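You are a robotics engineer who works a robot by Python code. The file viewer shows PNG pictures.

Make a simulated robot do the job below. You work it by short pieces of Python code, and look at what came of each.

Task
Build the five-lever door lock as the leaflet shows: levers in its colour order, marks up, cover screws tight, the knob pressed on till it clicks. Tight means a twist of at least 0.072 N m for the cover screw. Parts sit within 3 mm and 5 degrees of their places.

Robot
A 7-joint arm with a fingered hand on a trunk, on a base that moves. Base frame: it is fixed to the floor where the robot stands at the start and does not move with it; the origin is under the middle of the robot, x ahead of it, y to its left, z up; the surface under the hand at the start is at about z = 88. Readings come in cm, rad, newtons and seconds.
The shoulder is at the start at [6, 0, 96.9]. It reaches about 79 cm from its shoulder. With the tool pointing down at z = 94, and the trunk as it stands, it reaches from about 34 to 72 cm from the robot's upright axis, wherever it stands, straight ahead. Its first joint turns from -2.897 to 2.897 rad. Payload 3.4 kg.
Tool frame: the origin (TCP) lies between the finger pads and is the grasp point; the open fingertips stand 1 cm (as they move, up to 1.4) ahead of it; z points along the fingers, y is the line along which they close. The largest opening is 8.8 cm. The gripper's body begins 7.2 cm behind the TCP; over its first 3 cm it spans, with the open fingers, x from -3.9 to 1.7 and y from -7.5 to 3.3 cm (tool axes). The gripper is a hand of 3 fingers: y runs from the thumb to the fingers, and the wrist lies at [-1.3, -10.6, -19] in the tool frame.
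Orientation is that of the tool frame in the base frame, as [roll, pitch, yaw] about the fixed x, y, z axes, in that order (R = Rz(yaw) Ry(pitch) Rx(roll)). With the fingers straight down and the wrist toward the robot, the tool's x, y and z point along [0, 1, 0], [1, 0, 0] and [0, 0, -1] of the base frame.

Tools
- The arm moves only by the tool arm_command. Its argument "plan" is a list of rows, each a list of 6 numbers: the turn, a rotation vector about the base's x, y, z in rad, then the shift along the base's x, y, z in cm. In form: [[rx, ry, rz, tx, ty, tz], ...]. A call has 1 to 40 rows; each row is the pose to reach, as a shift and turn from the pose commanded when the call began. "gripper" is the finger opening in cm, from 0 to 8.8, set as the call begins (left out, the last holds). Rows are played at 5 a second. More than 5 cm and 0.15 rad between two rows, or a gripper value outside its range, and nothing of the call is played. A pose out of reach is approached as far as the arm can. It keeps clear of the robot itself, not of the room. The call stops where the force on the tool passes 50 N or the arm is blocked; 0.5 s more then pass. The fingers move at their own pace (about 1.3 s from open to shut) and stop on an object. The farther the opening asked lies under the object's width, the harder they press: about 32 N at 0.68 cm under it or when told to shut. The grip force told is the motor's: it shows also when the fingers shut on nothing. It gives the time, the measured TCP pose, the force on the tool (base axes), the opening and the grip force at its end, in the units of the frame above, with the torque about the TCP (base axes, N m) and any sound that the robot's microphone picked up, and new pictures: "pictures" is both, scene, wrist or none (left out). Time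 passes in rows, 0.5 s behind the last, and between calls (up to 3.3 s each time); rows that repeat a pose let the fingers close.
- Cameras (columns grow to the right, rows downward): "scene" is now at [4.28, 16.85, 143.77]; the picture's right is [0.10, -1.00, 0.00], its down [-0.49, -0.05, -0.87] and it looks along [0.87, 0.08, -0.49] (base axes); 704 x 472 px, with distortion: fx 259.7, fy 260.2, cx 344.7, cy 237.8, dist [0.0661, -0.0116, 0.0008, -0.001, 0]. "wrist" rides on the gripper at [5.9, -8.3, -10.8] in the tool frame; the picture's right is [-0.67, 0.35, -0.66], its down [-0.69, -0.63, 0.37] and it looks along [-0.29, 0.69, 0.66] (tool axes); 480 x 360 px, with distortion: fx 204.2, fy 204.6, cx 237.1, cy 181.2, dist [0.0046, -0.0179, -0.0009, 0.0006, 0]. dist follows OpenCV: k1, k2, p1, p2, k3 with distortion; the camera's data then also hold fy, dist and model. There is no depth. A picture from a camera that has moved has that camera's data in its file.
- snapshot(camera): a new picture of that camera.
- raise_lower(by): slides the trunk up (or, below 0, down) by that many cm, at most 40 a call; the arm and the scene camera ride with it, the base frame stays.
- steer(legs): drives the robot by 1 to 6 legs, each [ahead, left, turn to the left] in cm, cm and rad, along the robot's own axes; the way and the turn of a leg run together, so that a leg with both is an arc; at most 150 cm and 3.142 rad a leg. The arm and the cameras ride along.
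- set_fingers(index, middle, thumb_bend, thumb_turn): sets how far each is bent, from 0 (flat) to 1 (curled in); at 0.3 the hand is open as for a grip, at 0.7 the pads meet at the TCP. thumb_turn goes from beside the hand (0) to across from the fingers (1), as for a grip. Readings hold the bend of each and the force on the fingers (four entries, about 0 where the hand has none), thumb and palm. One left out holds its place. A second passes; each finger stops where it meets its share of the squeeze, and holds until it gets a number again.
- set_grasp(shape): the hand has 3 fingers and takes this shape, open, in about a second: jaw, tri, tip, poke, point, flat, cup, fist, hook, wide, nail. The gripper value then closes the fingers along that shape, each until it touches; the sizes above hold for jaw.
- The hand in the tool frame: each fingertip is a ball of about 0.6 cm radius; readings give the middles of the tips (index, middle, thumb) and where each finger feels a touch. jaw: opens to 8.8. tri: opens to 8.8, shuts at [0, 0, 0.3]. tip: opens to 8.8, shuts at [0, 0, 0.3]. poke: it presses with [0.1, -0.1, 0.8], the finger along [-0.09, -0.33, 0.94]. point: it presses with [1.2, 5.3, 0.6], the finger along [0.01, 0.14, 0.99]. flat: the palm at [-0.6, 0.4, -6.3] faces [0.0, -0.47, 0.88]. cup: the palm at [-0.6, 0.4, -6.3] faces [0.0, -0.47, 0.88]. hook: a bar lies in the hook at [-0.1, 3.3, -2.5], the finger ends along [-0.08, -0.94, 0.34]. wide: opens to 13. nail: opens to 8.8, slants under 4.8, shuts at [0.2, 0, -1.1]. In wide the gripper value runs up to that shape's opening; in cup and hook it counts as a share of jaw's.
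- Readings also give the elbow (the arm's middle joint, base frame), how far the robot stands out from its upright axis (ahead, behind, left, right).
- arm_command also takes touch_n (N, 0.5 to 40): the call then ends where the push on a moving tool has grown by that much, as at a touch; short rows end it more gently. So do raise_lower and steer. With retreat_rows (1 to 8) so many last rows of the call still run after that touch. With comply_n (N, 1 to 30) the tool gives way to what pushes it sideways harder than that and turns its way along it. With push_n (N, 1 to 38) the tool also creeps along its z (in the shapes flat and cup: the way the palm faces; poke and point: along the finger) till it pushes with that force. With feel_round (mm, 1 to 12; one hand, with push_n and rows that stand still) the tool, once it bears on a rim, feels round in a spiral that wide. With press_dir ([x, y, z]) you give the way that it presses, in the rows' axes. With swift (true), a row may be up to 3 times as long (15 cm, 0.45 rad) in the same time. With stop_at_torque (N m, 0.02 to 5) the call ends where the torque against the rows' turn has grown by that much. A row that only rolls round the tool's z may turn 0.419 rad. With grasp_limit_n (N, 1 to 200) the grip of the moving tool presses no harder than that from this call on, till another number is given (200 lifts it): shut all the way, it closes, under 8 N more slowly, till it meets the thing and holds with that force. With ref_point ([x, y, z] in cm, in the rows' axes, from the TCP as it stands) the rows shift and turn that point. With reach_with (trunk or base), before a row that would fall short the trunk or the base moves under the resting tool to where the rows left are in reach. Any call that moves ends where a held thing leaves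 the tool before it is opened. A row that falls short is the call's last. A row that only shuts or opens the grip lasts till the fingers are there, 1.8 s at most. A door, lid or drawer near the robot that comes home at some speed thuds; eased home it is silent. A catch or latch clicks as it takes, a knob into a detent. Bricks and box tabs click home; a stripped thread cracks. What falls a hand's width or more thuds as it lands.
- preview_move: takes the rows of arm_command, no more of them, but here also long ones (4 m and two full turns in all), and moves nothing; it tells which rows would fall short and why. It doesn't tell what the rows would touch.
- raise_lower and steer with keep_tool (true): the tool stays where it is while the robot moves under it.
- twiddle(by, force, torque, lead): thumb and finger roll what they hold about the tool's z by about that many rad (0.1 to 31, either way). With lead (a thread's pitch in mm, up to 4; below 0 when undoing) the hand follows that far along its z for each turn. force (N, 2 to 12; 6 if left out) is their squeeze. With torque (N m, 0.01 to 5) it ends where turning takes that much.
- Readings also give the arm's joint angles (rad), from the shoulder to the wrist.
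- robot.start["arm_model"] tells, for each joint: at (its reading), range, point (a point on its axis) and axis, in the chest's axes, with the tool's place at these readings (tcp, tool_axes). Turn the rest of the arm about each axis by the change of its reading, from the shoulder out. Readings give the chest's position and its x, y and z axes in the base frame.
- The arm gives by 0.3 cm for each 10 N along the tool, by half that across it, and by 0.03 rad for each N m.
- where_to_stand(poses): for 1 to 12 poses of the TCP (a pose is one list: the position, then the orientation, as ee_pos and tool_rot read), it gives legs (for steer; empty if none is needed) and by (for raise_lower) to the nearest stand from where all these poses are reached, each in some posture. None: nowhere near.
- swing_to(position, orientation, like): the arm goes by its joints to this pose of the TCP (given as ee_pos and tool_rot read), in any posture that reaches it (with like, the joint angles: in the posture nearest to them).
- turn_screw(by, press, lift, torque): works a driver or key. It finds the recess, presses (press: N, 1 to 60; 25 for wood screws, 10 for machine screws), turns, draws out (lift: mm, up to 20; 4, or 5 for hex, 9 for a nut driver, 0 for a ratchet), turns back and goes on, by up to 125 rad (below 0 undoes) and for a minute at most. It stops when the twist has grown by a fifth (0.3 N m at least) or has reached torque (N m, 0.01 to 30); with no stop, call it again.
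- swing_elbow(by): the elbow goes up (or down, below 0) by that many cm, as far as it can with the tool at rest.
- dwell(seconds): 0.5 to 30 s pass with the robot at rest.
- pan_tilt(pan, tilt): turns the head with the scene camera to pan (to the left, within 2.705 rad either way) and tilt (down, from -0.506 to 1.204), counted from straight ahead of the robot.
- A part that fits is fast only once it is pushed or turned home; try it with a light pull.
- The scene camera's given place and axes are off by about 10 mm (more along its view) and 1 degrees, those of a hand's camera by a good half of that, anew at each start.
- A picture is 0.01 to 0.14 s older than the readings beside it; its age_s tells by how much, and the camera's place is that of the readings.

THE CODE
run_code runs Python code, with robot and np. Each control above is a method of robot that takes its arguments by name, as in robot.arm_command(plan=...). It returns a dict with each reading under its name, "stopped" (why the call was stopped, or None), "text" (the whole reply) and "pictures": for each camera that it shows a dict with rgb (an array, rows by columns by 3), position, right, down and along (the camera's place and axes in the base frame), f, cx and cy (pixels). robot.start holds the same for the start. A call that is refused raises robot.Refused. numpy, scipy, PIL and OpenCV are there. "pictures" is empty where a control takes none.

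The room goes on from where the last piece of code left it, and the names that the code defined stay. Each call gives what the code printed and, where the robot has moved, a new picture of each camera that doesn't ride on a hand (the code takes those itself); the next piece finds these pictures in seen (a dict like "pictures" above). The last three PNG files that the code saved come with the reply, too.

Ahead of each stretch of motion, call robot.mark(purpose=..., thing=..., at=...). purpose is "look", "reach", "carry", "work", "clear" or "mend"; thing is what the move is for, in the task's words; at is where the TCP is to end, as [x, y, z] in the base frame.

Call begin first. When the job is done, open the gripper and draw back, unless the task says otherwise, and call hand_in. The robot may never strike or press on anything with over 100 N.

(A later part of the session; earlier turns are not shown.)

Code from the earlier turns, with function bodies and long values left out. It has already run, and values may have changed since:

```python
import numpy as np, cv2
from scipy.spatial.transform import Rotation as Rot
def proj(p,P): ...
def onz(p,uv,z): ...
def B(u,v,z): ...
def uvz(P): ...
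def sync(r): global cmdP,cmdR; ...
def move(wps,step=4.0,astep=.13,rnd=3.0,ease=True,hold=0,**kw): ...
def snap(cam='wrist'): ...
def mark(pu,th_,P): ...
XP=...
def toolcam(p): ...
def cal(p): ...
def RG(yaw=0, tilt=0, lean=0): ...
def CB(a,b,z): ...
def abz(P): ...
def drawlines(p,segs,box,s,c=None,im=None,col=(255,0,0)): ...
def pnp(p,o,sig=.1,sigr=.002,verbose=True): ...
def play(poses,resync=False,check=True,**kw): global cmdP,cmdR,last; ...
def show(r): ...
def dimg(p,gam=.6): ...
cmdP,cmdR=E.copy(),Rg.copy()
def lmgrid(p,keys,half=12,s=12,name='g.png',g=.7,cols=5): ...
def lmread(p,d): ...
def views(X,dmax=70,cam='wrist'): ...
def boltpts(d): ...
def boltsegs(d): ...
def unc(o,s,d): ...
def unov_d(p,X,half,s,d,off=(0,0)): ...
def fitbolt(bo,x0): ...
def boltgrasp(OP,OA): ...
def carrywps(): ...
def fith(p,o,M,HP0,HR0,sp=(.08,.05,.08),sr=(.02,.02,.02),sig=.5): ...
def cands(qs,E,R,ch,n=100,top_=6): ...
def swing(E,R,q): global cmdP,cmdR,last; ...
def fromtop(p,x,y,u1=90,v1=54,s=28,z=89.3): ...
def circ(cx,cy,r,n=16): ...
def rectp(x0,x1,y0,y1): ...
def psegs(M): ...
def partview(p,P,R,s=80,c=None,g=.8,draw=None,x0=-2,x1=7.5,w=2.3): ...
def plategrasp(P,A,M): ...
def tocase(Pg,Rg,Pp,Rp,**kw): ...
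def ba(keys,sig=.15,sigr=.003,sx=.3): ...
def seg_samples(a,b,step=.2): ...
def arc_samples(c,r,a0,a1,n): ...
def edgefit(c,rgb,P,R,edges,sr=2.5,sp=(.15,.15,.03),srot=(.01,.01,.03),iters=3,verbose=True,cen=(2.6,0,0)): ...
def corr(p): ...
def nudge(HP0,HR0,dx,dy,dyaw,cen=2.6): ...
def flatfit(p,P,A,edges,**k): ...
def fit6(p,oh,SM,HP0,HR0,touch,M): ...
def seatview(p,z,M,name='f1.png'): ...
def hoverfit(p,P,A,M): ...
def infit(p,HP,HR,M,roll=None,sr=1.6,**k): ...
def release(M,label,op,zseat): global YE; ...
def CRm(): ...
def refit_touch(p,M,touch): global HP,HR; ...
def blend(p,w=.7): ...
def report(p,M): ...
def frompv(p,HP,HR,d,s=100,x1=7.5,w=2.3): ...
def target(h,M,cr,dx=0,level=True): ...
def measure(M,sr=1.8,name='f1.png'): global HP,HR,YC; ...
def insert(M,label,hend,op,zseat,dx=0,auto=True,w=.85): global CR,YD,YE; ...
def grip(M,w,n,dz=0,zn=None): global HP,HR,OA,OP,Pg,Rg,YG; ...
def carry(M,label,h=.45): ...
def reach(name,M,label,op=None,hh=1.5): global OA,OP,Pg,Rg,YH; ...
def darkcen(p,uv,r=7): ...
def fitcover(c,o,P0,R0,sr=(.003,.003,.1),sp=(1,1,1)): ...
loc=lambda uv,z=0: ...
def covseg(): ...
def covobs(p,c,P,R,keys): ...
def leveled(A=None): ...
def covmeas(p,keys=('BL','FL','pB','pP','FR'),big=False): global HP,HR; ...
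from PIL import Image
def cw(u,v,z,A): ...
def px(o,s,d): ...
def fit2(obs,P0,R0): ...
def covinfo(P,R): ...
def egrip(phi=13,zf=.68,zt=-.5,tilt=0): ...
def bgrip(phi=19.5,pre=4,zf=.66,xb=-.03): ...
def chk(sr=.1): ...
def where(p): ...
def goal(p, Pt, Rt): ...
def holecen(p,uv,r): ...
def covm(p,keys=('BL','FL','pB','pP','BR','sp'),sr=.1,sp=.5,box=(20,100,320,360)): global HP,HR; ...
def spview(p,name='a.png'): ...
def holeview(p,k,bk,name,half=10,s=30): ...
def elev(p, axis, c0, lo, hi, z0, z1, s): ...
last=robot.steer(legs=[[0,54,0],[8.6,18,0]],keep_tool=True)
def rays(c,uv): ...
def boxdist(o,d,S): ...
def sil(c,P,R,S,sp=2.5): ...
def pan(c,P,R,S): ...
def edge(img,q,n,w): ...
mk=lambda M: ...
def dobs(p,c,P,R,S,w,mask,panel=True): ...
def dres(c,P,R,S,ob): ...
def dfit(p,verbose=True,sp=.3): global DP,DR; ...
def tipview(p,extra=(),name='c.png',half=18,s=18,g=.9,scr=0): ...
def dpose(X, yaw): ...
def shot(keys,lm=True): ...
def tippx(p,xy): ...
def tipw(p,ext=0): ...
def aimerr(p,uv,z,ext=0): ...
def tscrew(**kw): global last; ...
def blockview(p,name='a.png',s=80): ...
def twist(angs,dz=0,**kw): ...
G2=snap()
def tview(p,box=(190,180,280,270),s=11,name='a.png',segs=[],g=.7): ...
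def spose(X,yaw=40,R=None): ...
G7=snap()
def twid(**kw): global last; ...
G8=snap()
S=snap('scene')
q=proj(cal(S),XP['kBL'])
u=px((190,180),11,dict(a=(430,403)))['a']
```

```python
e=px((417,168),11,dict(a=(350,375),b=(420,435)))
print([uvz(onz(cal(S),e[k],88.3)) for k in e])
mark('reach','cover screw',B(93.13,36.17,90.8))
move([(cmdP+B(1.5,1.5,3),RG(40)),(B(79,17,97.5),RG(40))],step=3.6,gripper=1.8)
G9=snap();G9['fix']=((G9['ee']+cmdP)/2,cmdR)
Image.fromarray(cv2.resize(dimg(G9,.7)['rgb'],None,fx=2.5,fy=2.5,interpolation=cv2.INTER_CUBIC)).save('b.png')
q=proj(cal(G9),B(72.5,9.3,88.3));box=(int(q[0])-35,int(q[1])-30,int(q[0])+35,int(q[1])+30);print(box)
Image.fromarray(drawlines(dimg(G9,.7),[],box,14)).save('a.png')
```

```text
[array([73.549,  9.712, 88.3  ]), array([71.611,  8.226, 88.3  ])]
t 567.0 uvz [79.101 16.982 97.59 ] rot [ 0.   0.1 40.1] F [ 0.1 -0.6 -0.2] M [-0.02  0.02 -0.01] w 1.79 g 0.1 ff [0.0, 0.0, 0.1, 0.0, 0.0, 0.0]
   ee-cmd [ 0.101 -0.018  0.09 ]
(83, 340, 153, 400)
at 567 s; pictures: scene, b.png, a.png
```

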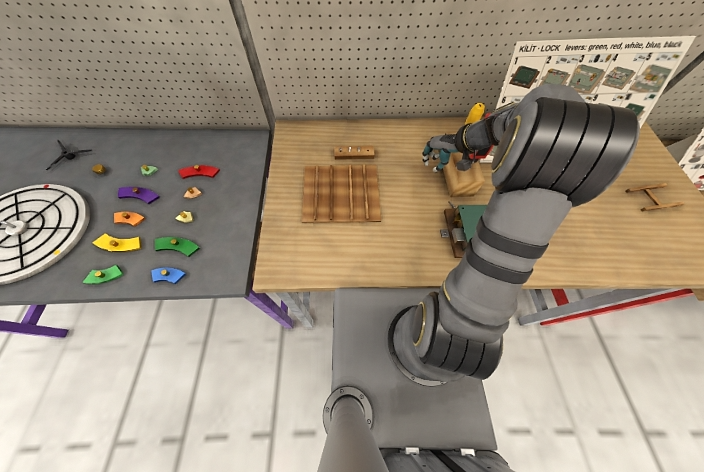

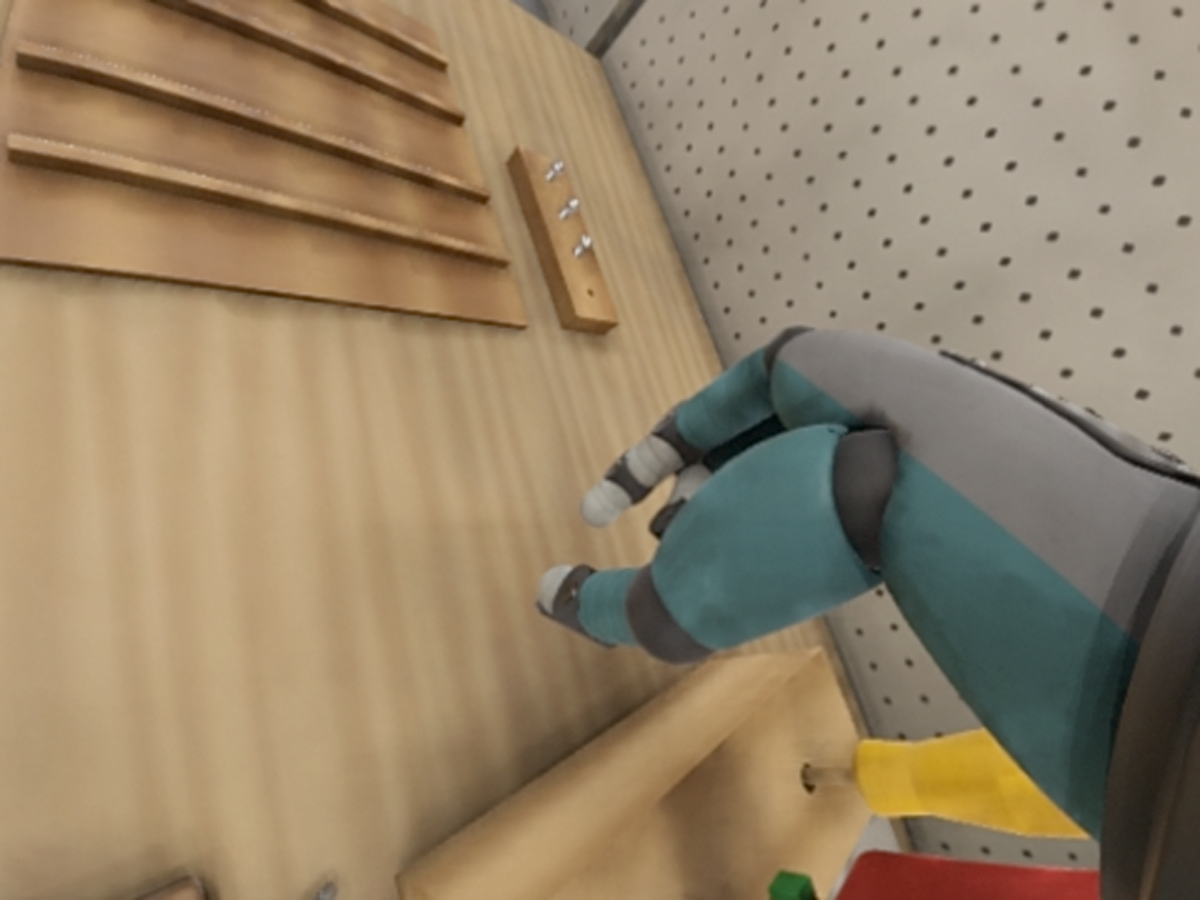

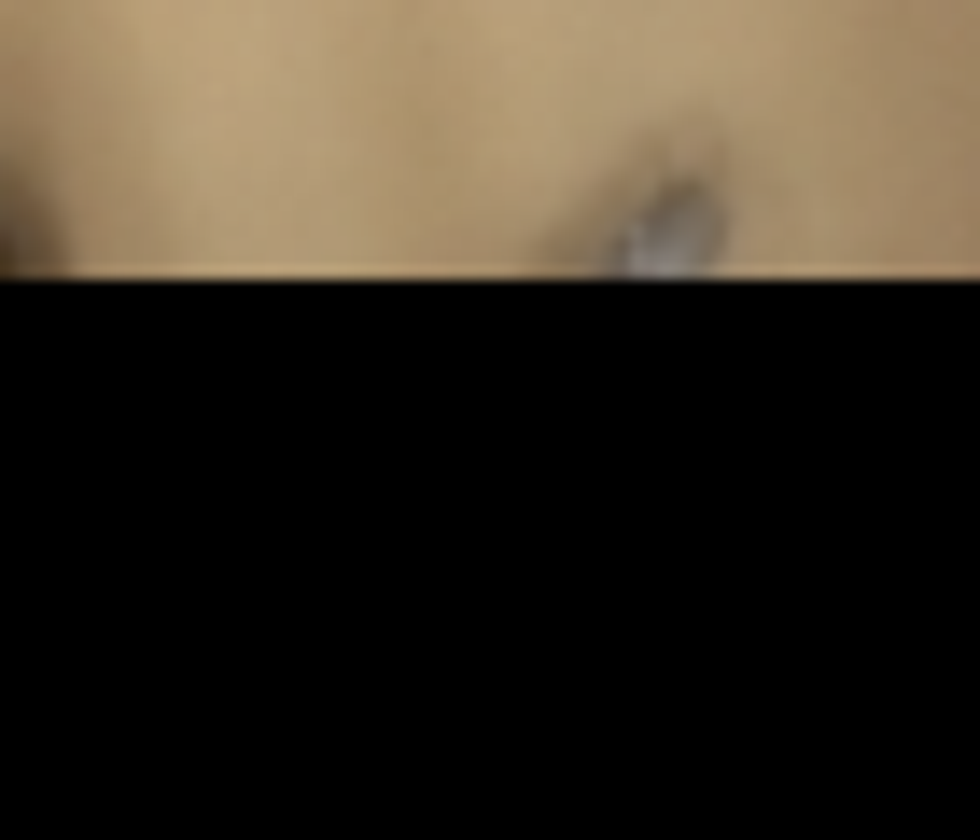

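```python
P=B(93.11,36.14,90.80)
move([(B(92.2,35.0,95.5),RG(40)),(P+np.array([0,0,1.8]),RG(40))],step=3.6,rnd=2.5)
GA=snap();GA['fix']=((GA['ee']+cmdP)/2,cmdR);tview(GA,box=(170,150,270,250),s=10)
print((proj(cal(GA),B(93.13,36.17,90.7))+.5-np.array([170,150]))*10)
```

```text
t 569.9 uvz [93.231 36.251 92.73 ] rot [-0.2 -0.1 40.1] F [ 1.1  0.3 -0.5] M [ 0.    0.02 -0.02] w 1.79 g 0.0 ff [0.0, 0.1, 0.1, 0.1, 0.0, 0.1]
   ee-cmd [0.121 0.111 0.13 ]
[496.559 738.601]
at 570 s; pictures: scene, a.png
```

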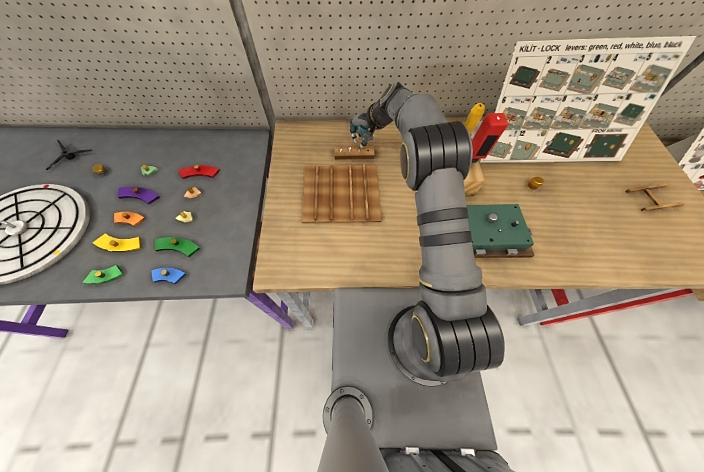

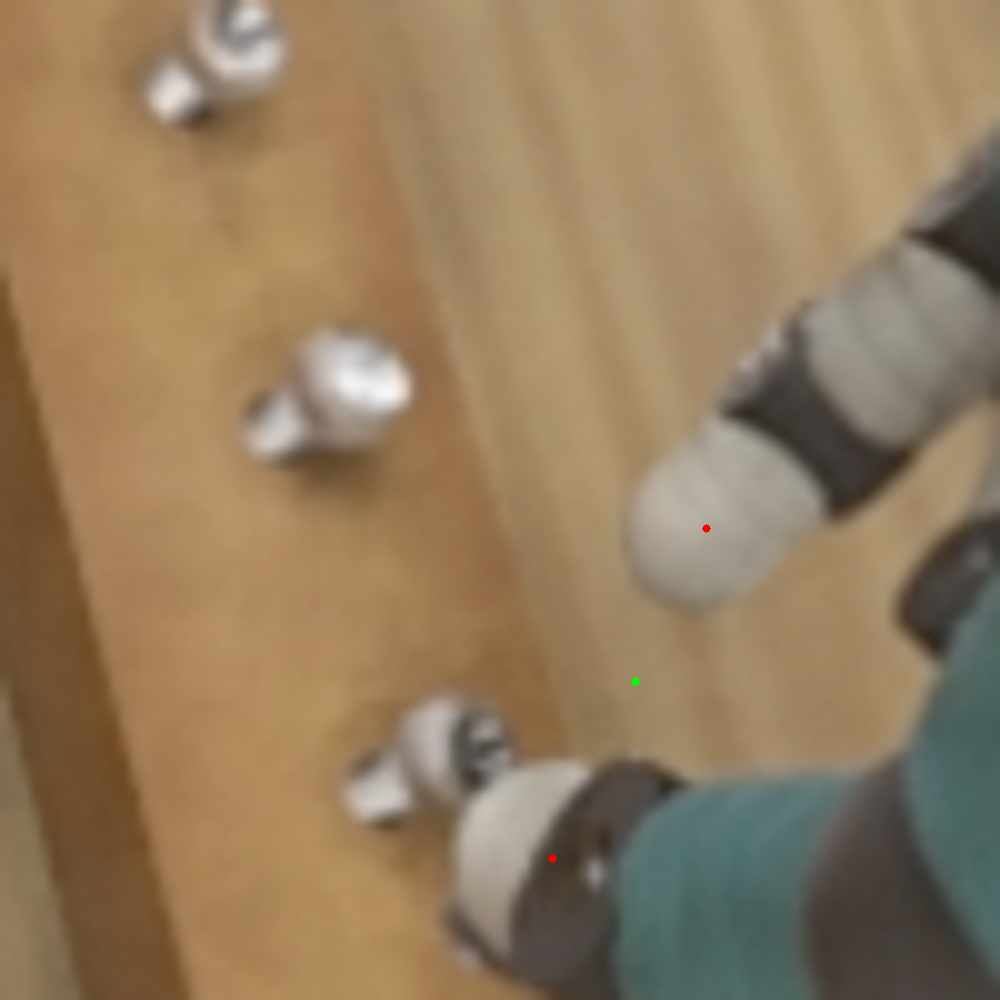

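```python
o=px((170,150),10,dict(s3=(480,745),s2=(368,372),s1=(247,28)))
HS={k:onz(cal(GA),v,90.72) for k,v in o.items()};print({k:uvz(v) for k,v in HS.items()})
P=B(93.02,36.12,90.80)
move([(P,RG(40))],step=1.0,touch_n=3)
GB=snap();GB['fix']=((GB['ee']+cmdP)/2,cmdR);tview(GB)
```

```text
{'s3': array([92.949, 36.149, 90.72 ]), 's2': array([92.876, 39.155, 90.72 ]), 's1': array([92.63 , 42.138, 90.72 ])}
t 571.3 uvz [93.193 36.035 90.91 ] rot [-0.3 -0.1 40.1] F [ 1.1 -0.6  0.3] M [ 0.01 -0.   -0.01] w 1.79 g 0.1 ff [0.1, 0.0, 0.1, 0.0, 0.1, 0.1]
   ee-cmd [ 0.173 -0.085  0.11 ]
at 571 s; pictures: scene, a.png
```

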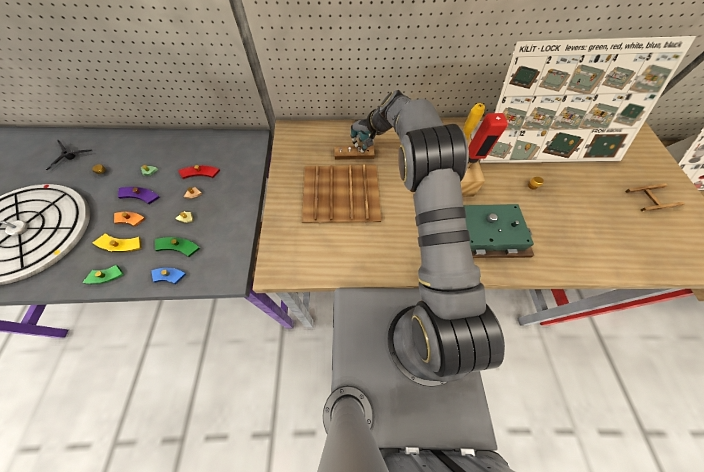

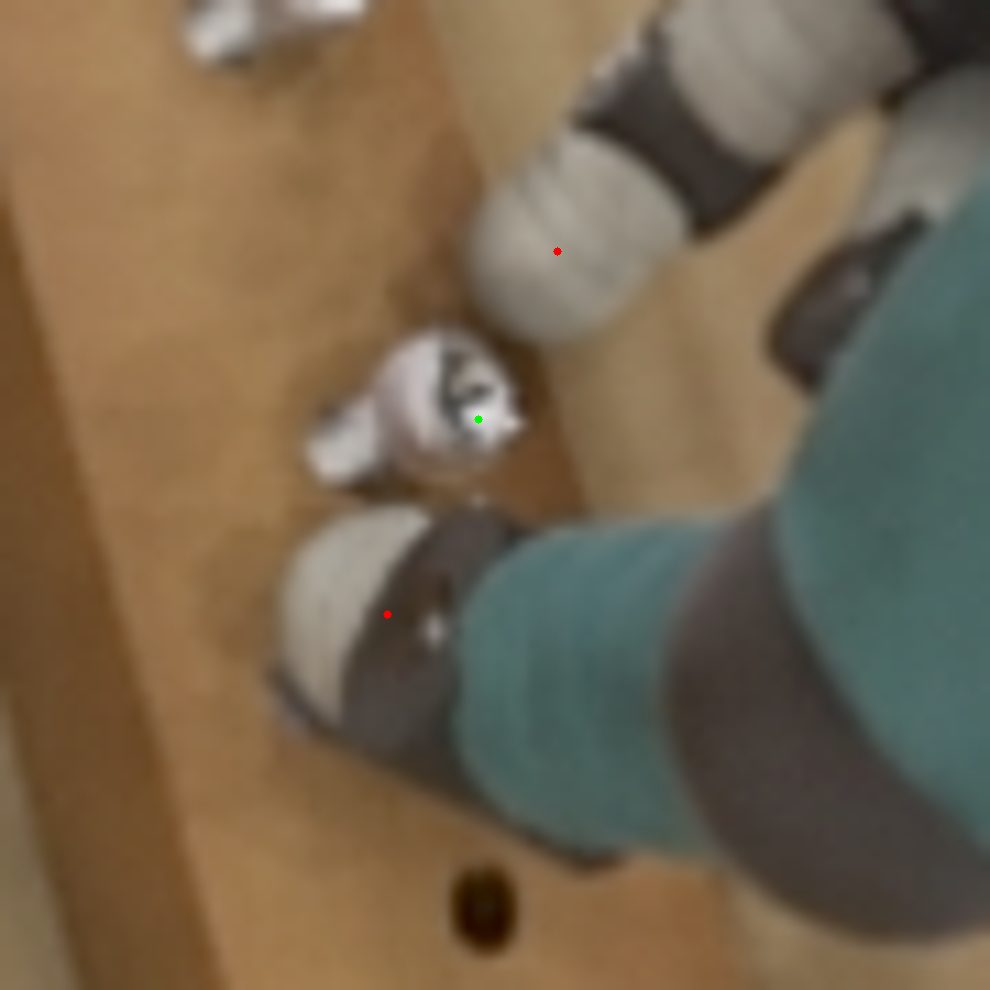

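```python
GB['fix']=(cmdP+B(.13,0,.12),GB['R'])
o=px((190,180),11,dict(h=(472,395),b=(345,447),hole=(485,908)))
h=onz(cal(GB),o['h'],90.72);b=onz(cal(GB),o['b'],89.45);print(uvz(h),uvz(b),uvz(onz(cal(GB),o['hole'],89.45)),uvz(GB['fix'][0]))
P,R=GB['fix'];print(R.T@(h-P),R.T@(b-P))
o2=px((190,180),11,dict(h=(498,430),b=(383,450)));P2,R2=G2['fix'];print(R2.T@(onz(cal(G2),o2['h'],90.72)-P2),R2.T@(onz(cal(G2),o2['b'],89.45)-P2))
```

```text
[93.031 36.263 90.72 ] [92.959 36.244 89.45 ] [93.043 33.172 89.45 ] [93.15 36.12 90.92]
[0.188 0.001 0.199] [ 0.227 -0.067  1.469]
[-0.031 -0.147  0.09 ] [0.016 0.044 1.36 ]
at 571 s; pictures: none, as the robot has not moved
```

```python
P=cmdP+cmdR@np.array([0.18,0.03,0.13])
play([(P,cmdR)]*2)
play([(P,cmdR)]*3,gripper=0.0,grasp_limit_n=6)
GC=snap();GC['fix']=((GC['ee']+cmdP)/2,cmdR);tview(GC);print(GC['tips'],last.get('touch'))
```

```text
t 571.9 uvz [93.094 36.103 90.85 ] rot [-0.3 -0.1 40.1] F [ 0.8 -0.1 -0.2] M [ 0.   -0.03 -0.01] w 1.79 g 0.0 ff [0.0, 0.1, 0.1, 0.0, 0.0, 0.0]
   ee-cmd [ 0.166 -0.174  0.18 ]
t 573.2 uvz [93.082 36.095 90.84 ] rot [-0.3 -0.1 40.1] F [-0.2 -0.3 -0.4] M [ 0.02  0.03 -0.02] w 0.56 g 5.9 ff [5.9, 0.0, 0.1, 0.0, 5.9, 0.0]
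   > mean force: [0.0, 0.08, 0.33]
   > touch: [[0.02, 0.4, 0.25], -, [0.07, -0.5, 0.36]]
   ee-cmd [ 0.155 -0.182  0.17 ]
[[ 0.08  0.67  0.26]
 [-0.74 -0.31 -4.29]
 [ 0.04 -0.88  0.14]] [[0.02, 0.4, 0.25], None, [0.07, -0.5, 0.36]]
at 573 s; pictures: scene, a.png
```

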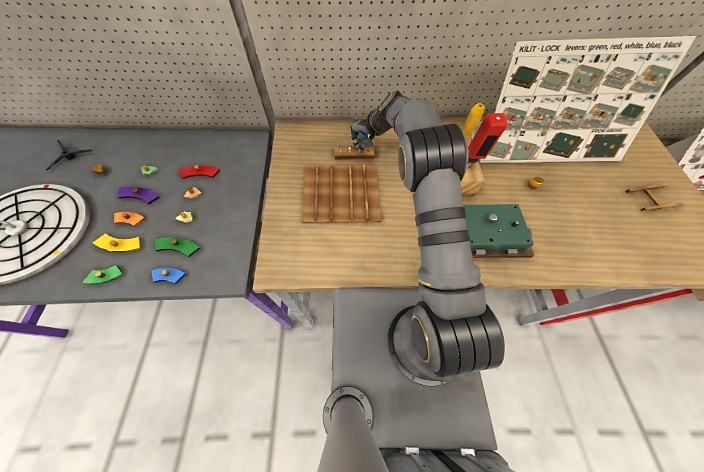

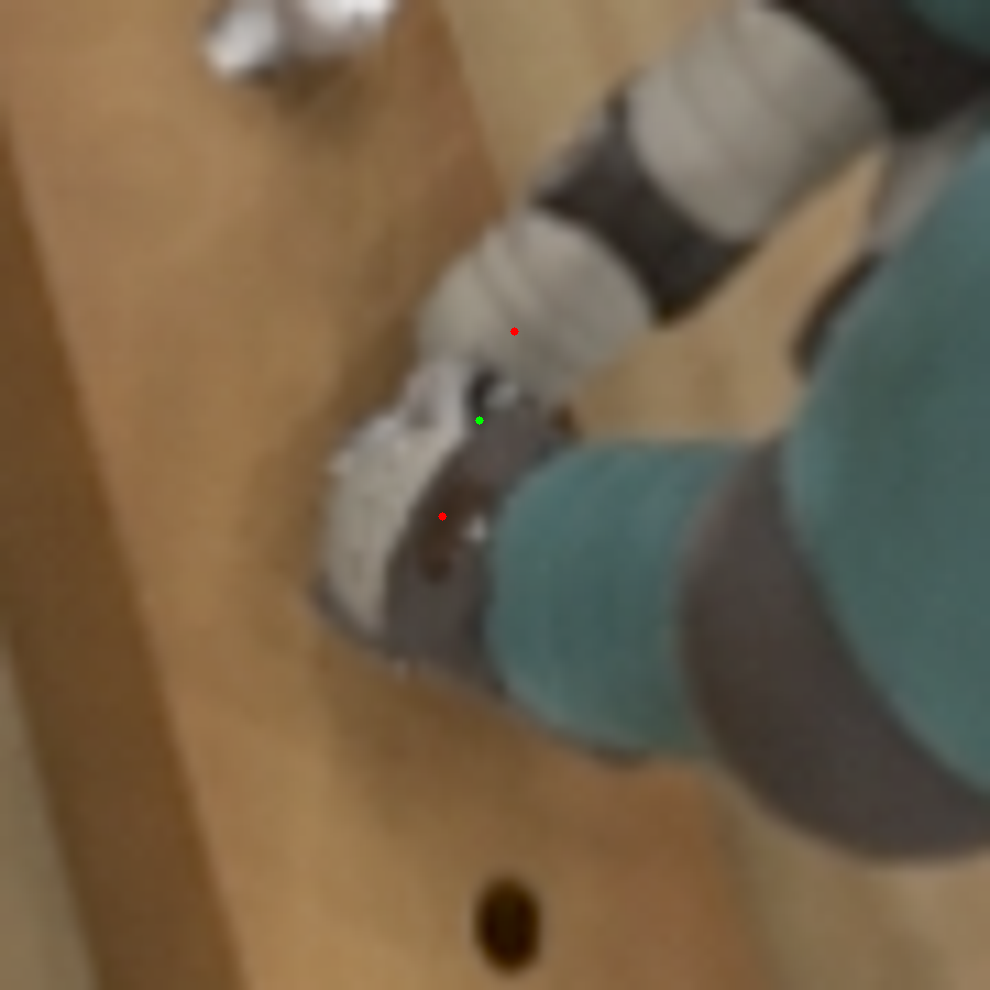

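```python
mark('carry','cover screw',CB(5.10,6.89,95.5))
move([(cmdP+np.array([0,0,2.4]),cmdR)],step=.8)
GD=snap();GD['fix']=((GD['ee']+cmdP)/2,cmdR);tview(GD);print(GD['tips'],last.get('touch'))
S=snap('scene');q=proj(cal(S),cmdP);print(q)
Image.fromarray(drawlines(dimg(S,.8),[],(int(q[0])-20,int(q[1])-20,int(q[0])+20,int(q[1])+20),20)).save('b.png')
```

```text
t 574.7 uvz [92.939 36.15  93.24 ] rot [-0.3  0.  40. ] F [ 0.8 -0.7 -0.2] M [0.05 0.04 0.05] w 0.56 g 5.9 ff [5.9, 0.0, 0.0, 0.0, 5.9, 0.1]
   > touch: [[0.14, 0.4, 0.31], -, [0.02, -0.52, 0.18]]
   ee-cmd [ 0.012 -0.127  0.17 ]
[[ 0.08  0.67  0.26]
 [-0.7  -0.3  -4.85]
 [ 0.04 -0.88  0.14]] [[0.14, 0.4, 0.31], None, [0.02, -0.52, 0.18]]
[357.894 142.069]
at 575 s; pictures: scene, a.png, b.png
```

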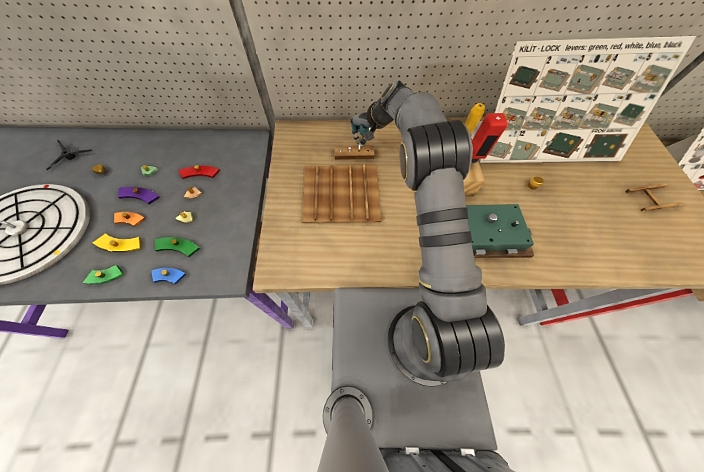

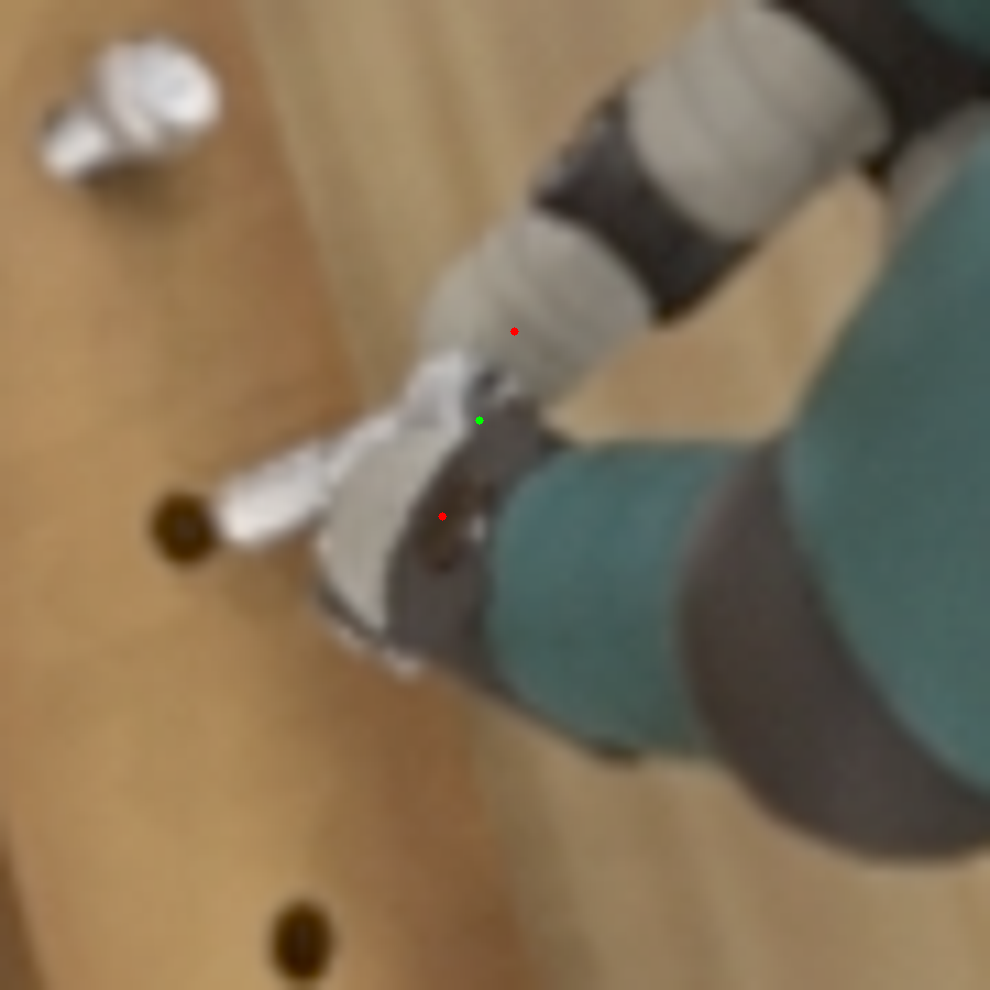

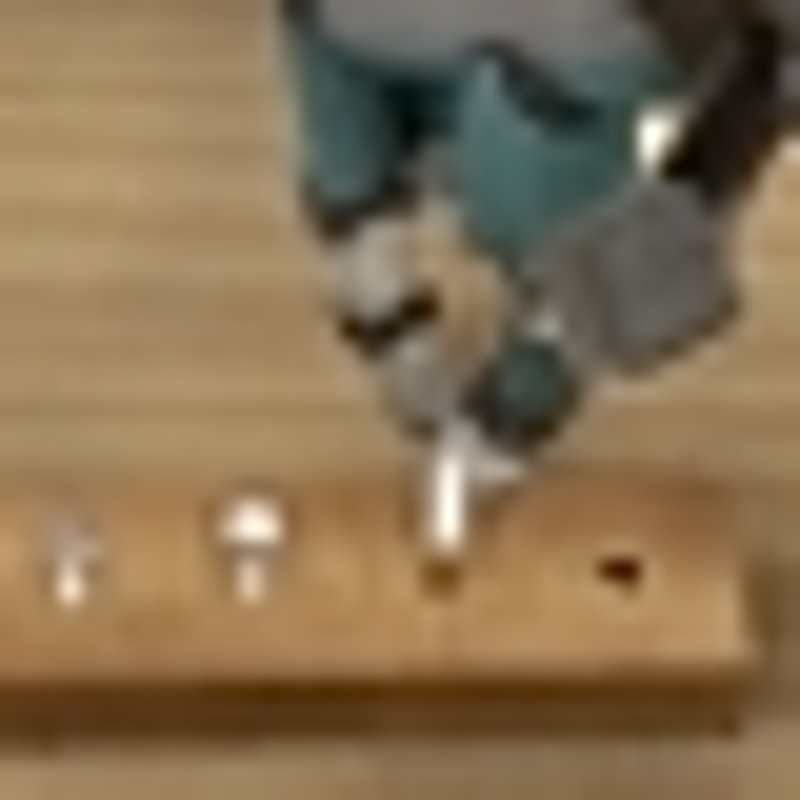

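```python
tc=toolcam(GD)
o=px((190,180),11,dict(tip=(248,517),hole=(185,528),head=(492,408)))
for z in [2.3,2.4,2.5,2.6,2.7,2.8]: print(z,onz(tc,o['tip'],z))
for z in [3.7,3.8]: print('hole',onz(tc,o['hole'],z))
for z in [0,.1,.2]: print('head',onz(tc,o['head'],z))
Image.fromarray(drawlines(dimg(GD,.6),[],(200,205,245,240),24)).save('a.png')
```

```text
2.3 [ 0.25  -0.451  2.3  ]
2.4 [ 0.207 -0.39   2.4  ]
2.5 [ 0.165 -0.33   2.5  ]
2.6 [ 0.122 -0.269  2.6  ]
2.7 [ 0.079 -0.208  2.7  ]
2.8 [ 0.037 -0.147  2.8  ]
hole [ 0.058 -0.018  3.7  ]
hole [0.018 0.04  3.8  ]
head [ 0.123 -0.121  0.   ]
head [ 0.07  -0.043  0.1  ]
head [0.017 0.034 0.2  ]
at 575 s; pictures: a.png
```

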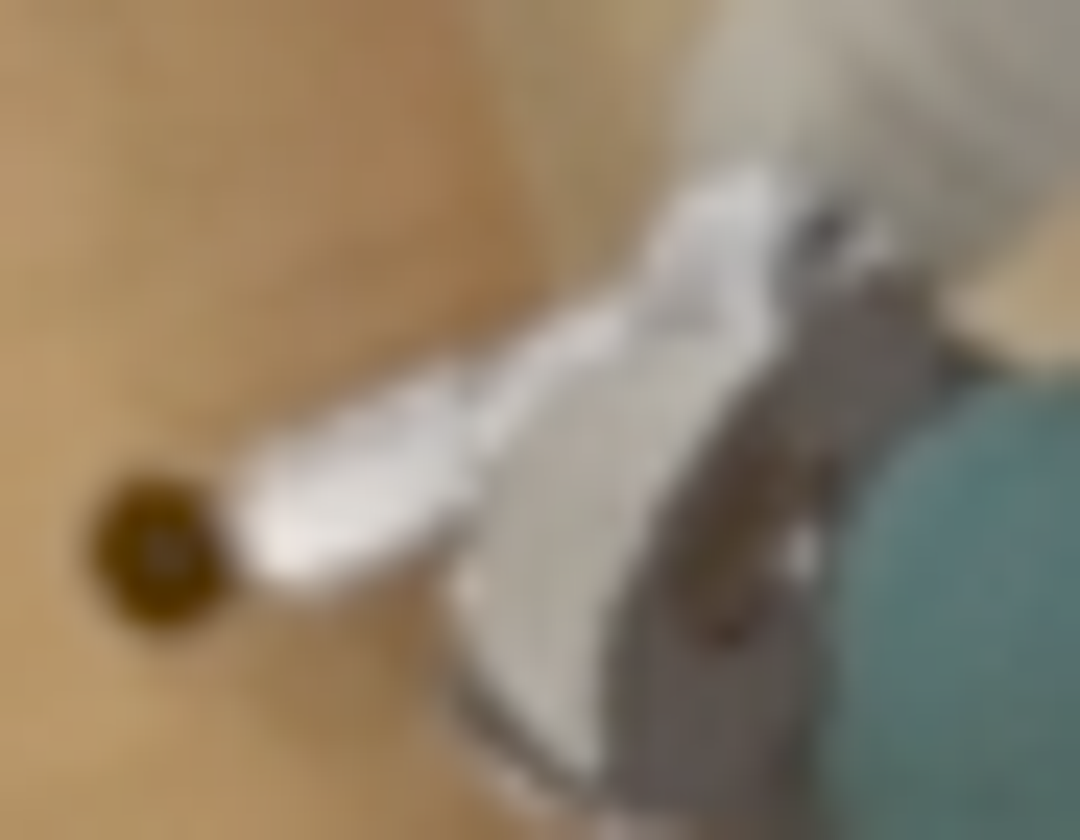

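```python
def align(a,b):
    a=a/np.linalg.norm(a);b=b/np.linalg.norm(b);v=np.cross(a,b);s=np.linalg.norm(v)
    return Rot.from_rotvec(v/max(s,1e-9)*np.arctan2(s,a@b)).as_matrix()
ST=np.array([0.08,-0.21,2.7]);SH=np.array([0.07,-0.05,0.1])
RS=align(RG(40)@(ST-SH),np.array([0,0,-1.]))@RG(40)
T=spose(XP['kBL']+np.array([0,0,1.0]),R=RS)
move([(B(91,33.5,98),RG(40)),(T[0]+np.array([0,0,3.5])+B(1.5,1.5,0),RS),T],step=3.6,hold=1)
GE=snap();GE['fix']=((GE['ee']+cmdP)/2,cmdR)
def circ(C,r,n=(0,0,1),N=32):
    n=np.array(n,float);n/=np.linalg.norm(n);a=np.cross(n,[1,0.3,0]);a/=np.linalg.norm(a);b=np.cross(n,a);t=np.linspace(0,2*np.pi,N+1)
    Q=C+r*(np.outer(np.cos(t),a)+np.outer(np.sin(t),b));return list(zip(Q[:-1],Q[1:]))
def sv(p,k,box=None,s=30,name='a.png',draw=True,rt=.27):
    c=cal(p);P,R=p['fix'];t=proj(c,P+R@ST)
    if box is None: box=(int(t[0])-20,int(t[1])-16,int(t[0])+16,int(t[1])+14)
    d=dimg(p,.6);im=drawlines(d,circ(XP[k],.28) if draw else [],box,s,c=c)
    if draw: im=drawlines(d,circ(P+R@ST,rt,R@(ST-SH)),box,s,c=c,im=im,col=(0,80,255))
    Image.fromarray(im).save(name);p['_b']=(box[:2],s)
    print('box',box,'tip',(t+.5-box[:2])*s-.5,'hole',(proj(c,XP[k])+.5-box[:2])*s-.5)
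sv(GE,'kBL');lmgrid(GE,['kFL','tabL'],half=14,s=12,cols=2,name='b.png');print(last.get('touch'))
Image.fromarray(cv2.resize(dimg(GE,.7)['rgb'],None,fx=2.5,fy=2.5,interpolation=cv2.INTER_CUBIC)).save('c.png')
```

```text
t 578.5 uvz [68.069  8.55  96.92 ] rot [ 0.8 -3.7 39.8] F [ 0.8  0.2 -0.3] M [-0.01  0.01  0.  ] w 0.56 g 6.3 ff [5.9, 0.1, 0.0, 0.0, 5.8, 0.0]
   > touch: [[0.09, 0.39, 0.36], -, [0.01, -0.49, 0.36]]
   ee-cmd [-0.023 -0.109  0.152]
box (192, 210, 228, 240) tip [616.722 511.404] hole [377.981 596.054]
[[0.09, 0.39, 0.36], None, [0.01, -0.49, 0.36]]
at 579 s; pictures: scene, a.png, b.png, c.png
```

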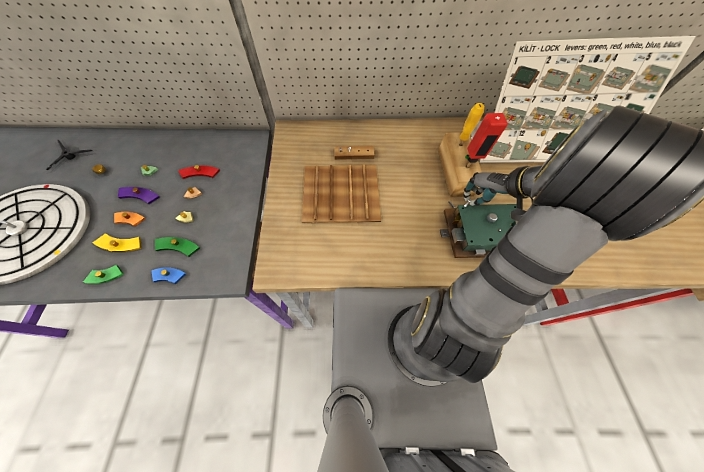

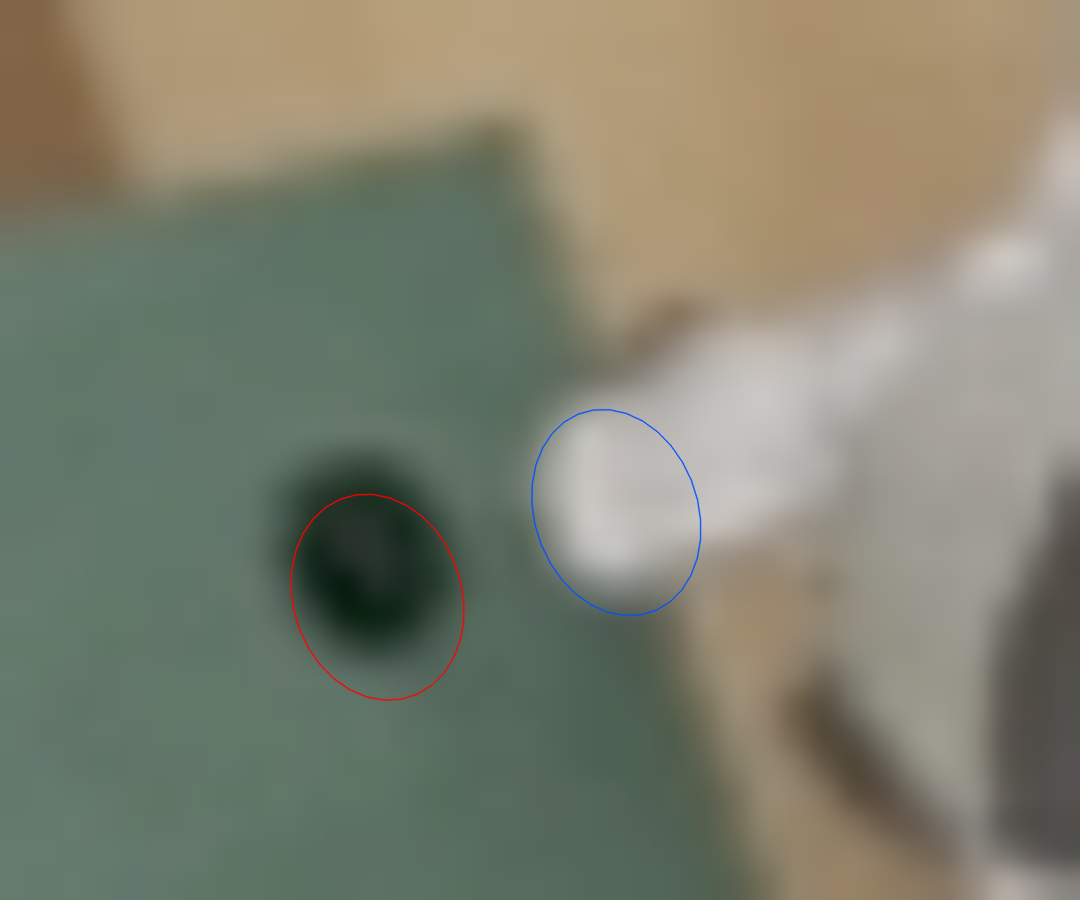

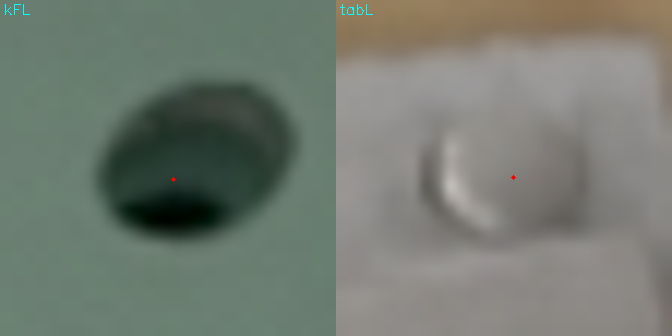

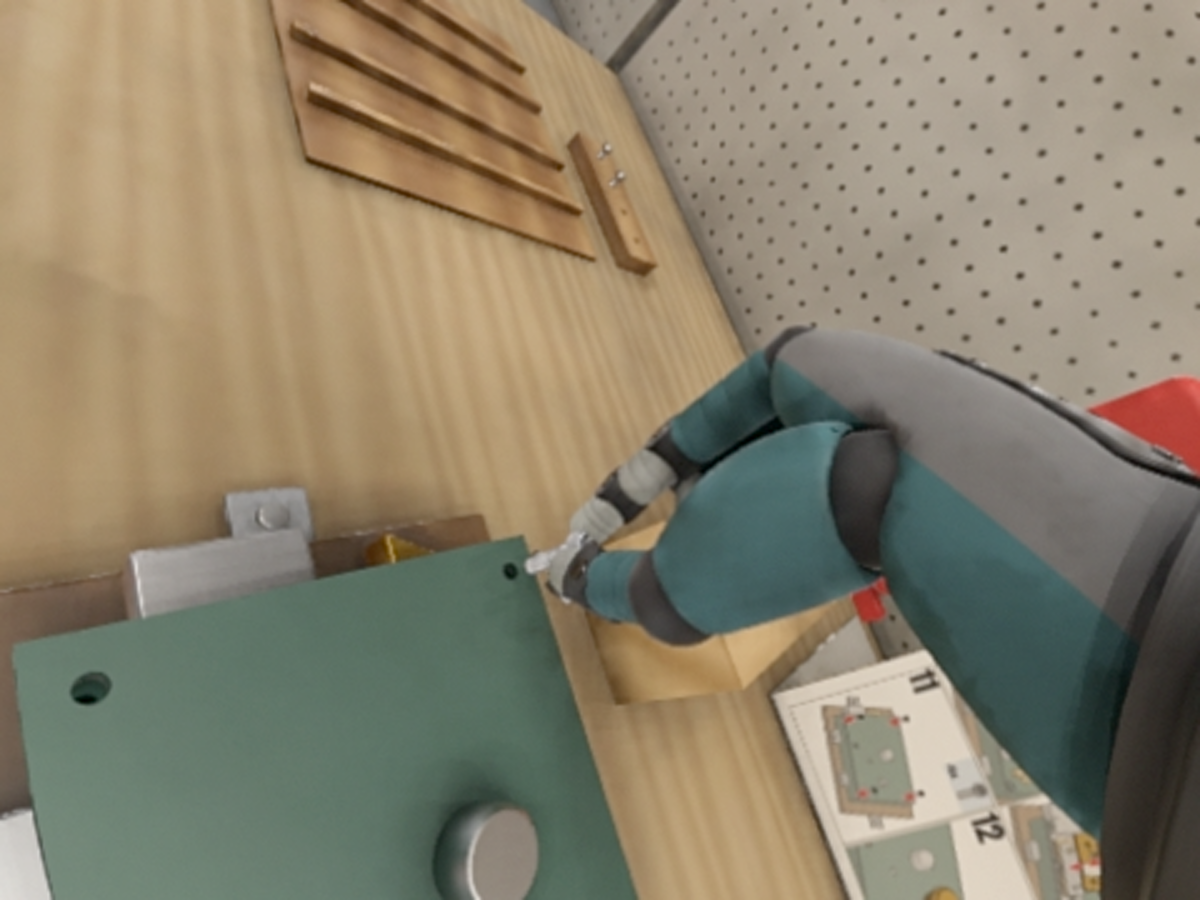

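```python
o=lmread(GE,dict(kFL=(197,161),tabL=(505,174)));o.update(px(*GE['_b'],dict(kBL=(365,556))))
pnp(GE,o);print(uvz(GE['fix'][0]-cmdP))
tp=px(*GE['_b'],dict(t=(614,491),c=(522,125)))
ST=onz(toolcam(GE),tp['t'],2.7);print(ST)
c=cal(GE);Hh=onz(c,o['kBL'],93.06);CORN=onz(c,tp['c'],93.06)-Hh;print(abz(Hh),uvz(CORN))
P,R=GE['fix'];tw=P+R@ST;rt=tw-c['position'];rt/=-rt[2];print(uvz(rt))
D=(Hh-rt*.22)-tw;print(uvz(D))
play([(cmdP+D*f,cmdR) for f in (.4,.8,1,1)],touch_n=2)
GF=snap();GF['fix']=(P+D,R);sv(GF,'kBL',box=(192,210,228,240));lmgrid(GF,['kFL','tabL'],half=14,s=12,cols=2,name='b.png')
print('corner',(proj(cal(GF),Hh+CORN)+.5-np.array([192,210]))*30-.5,(proj(cal(GF),Hh)+.5-np.array([192,210]))*30-.5)
sv(GF,'kBL',box=(192,210,228,240),draw=False,name='c.png')
```

```text
pnp [-0.074 -0.04   0.048] [ 0.031 -0.021 -0.069] {'kFL': [-0.2, 0.0], 'tabL': [0.6, -0.3], 'kBL': [-0.1, 0.4]}
[-0.097 -0.149  0.2  ]
[ 0.114 -0.17   2.7  ]
[ 5.119  6.915 93.06 ] [0.964 1.08  0.   ]
[ 0.831  0.105 -1.   ]
[-0.085  0.103 -0.981]
t 579.7 uvz [68.082  8.74  95.89 ] rot [ 0.8 -3.7 39.7] F [-0.3  0.2  0.4] M [ 0.01  0.01 -0.01] w 0.57 g 6.6 ff [5.7, 0.0, 0.1, 0.0, 5.6, 0.1]
   > touch: [[0.09, 0.41, 0.44], -, [-0.05, -0.51, 0.27]]
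   ee-cmd [ 0.075 -0.022  0.103]
box (192, 210, 228, 240) tip [614. 491.] hole [610.437 502.162]
corner [762.008  49.36 ] [614. 491.]
box (192, 210, 228, 240) tip [614. 491.] hole [610.437 502.162]
at 580 s; pictures: scene, a.png, b.png, c.png
```

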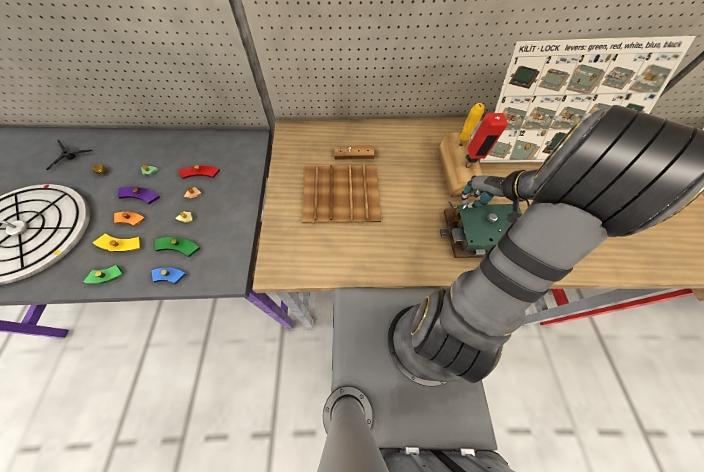

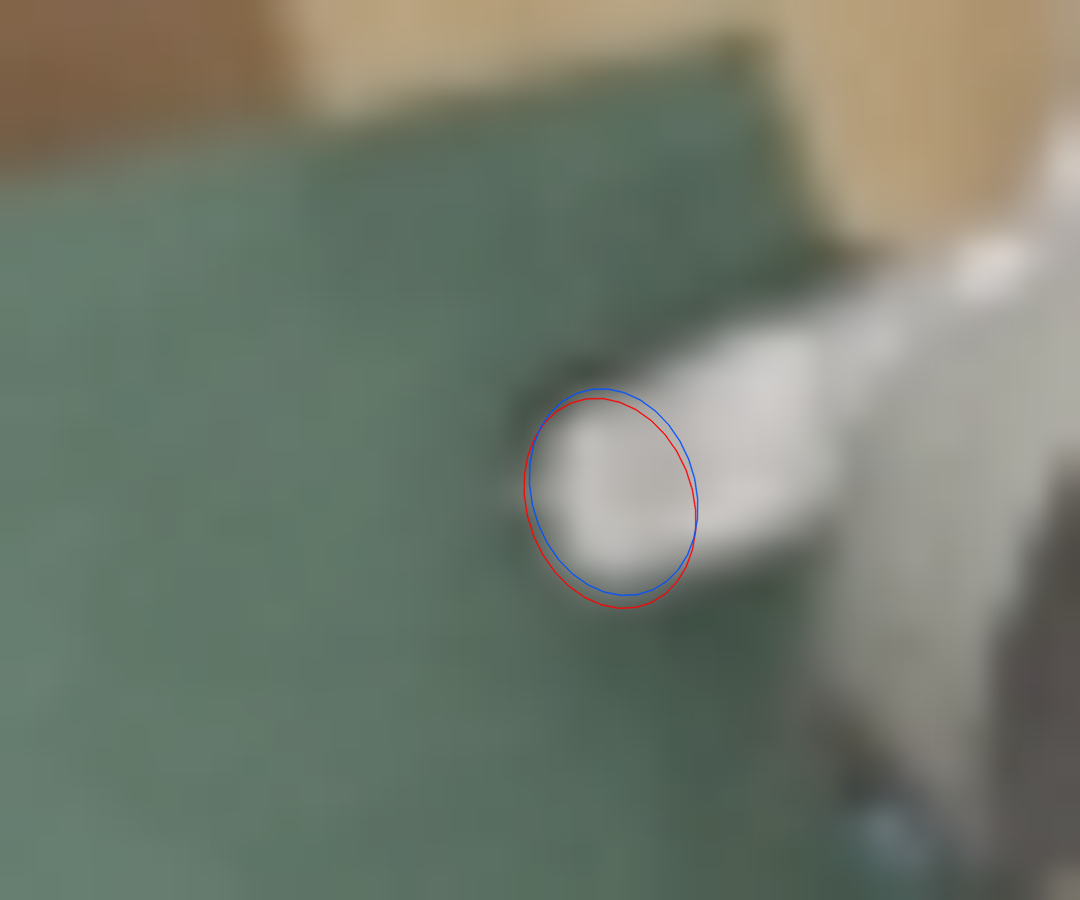

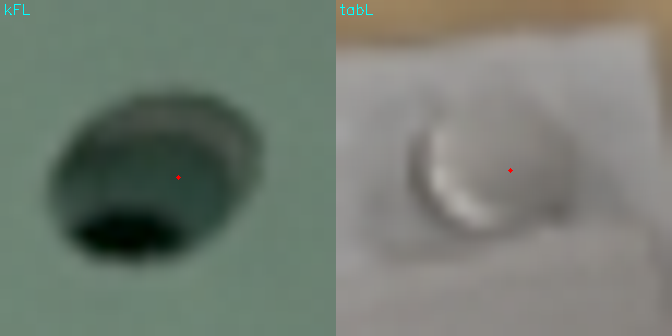

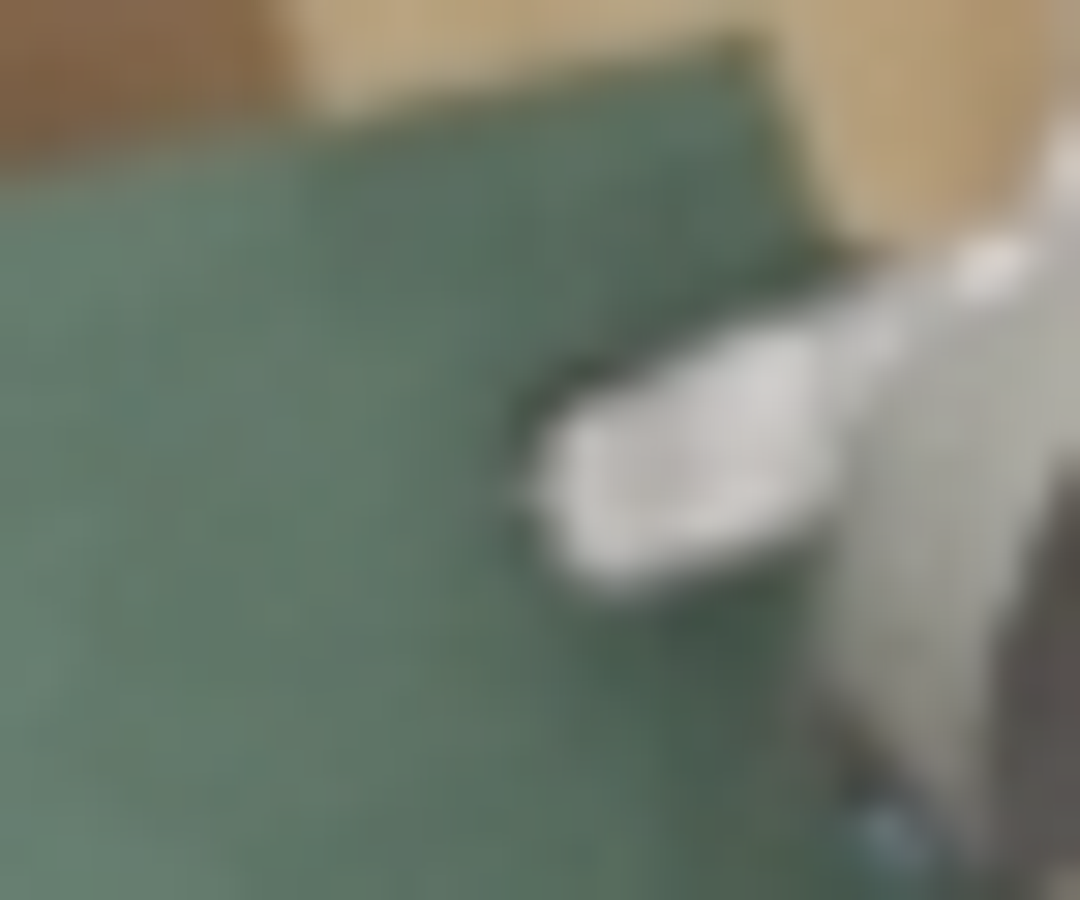

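```python
P0=cmdP+B(-.025,.035,0)
ps=[(P0+rt*f,cmdR) for f in (.05,.12,.19,.26,.32)]+[(P0+rt*.32+np.array([0,0,-d]),cmdR) for d in (.07,.14,.21,.28)]
play(ps,touch_n=1.3)
GG=snap();GG['fix']=(GF['fix'][0]+cmdP-GF['cmd'][0],GF['fix'][1]);sv(GG,'kBL',box=(192,206,228,236));lmgrid(GG,['kFL','tabL'],half=14,s=12,cols=2,name='b.png')
print(uvz(cmdP-P0),'corner',(proj(cal(GG),Hh+CORN)+.5-np.array([192,206]))*30-.5,(proj(cal(GG),Hh)+.5-np.array([192,206]))*30-.5)
tview(GG,name='c.png');
```

```text
t 581.7 uvz [68.261  8.658 95.33 ] rot [ 0.8 -3.7 39.7] F [-0.3 -0.4 -0.7] M [ 0.    0.01 -0.04] w 0.31 g 6.1 ff [4.7, 0.0, 0.0, 0.1, 4.8, 0.1]
   > touch: [[0.07, 0.18, 0.14], -, [0.06, -0.28, 0.13]]
   ee-cmd [ 0.012 -0.172  0.143]
box (192, 206, 228, 236) tip [614. 611.] hole [687.512 604.695]
[ 0.266  0.034 -0.6  ] corner [839.617 137.432] [691.091 593.152]
at 582 s; pictures: scene, a.png, b.png, c.png
```

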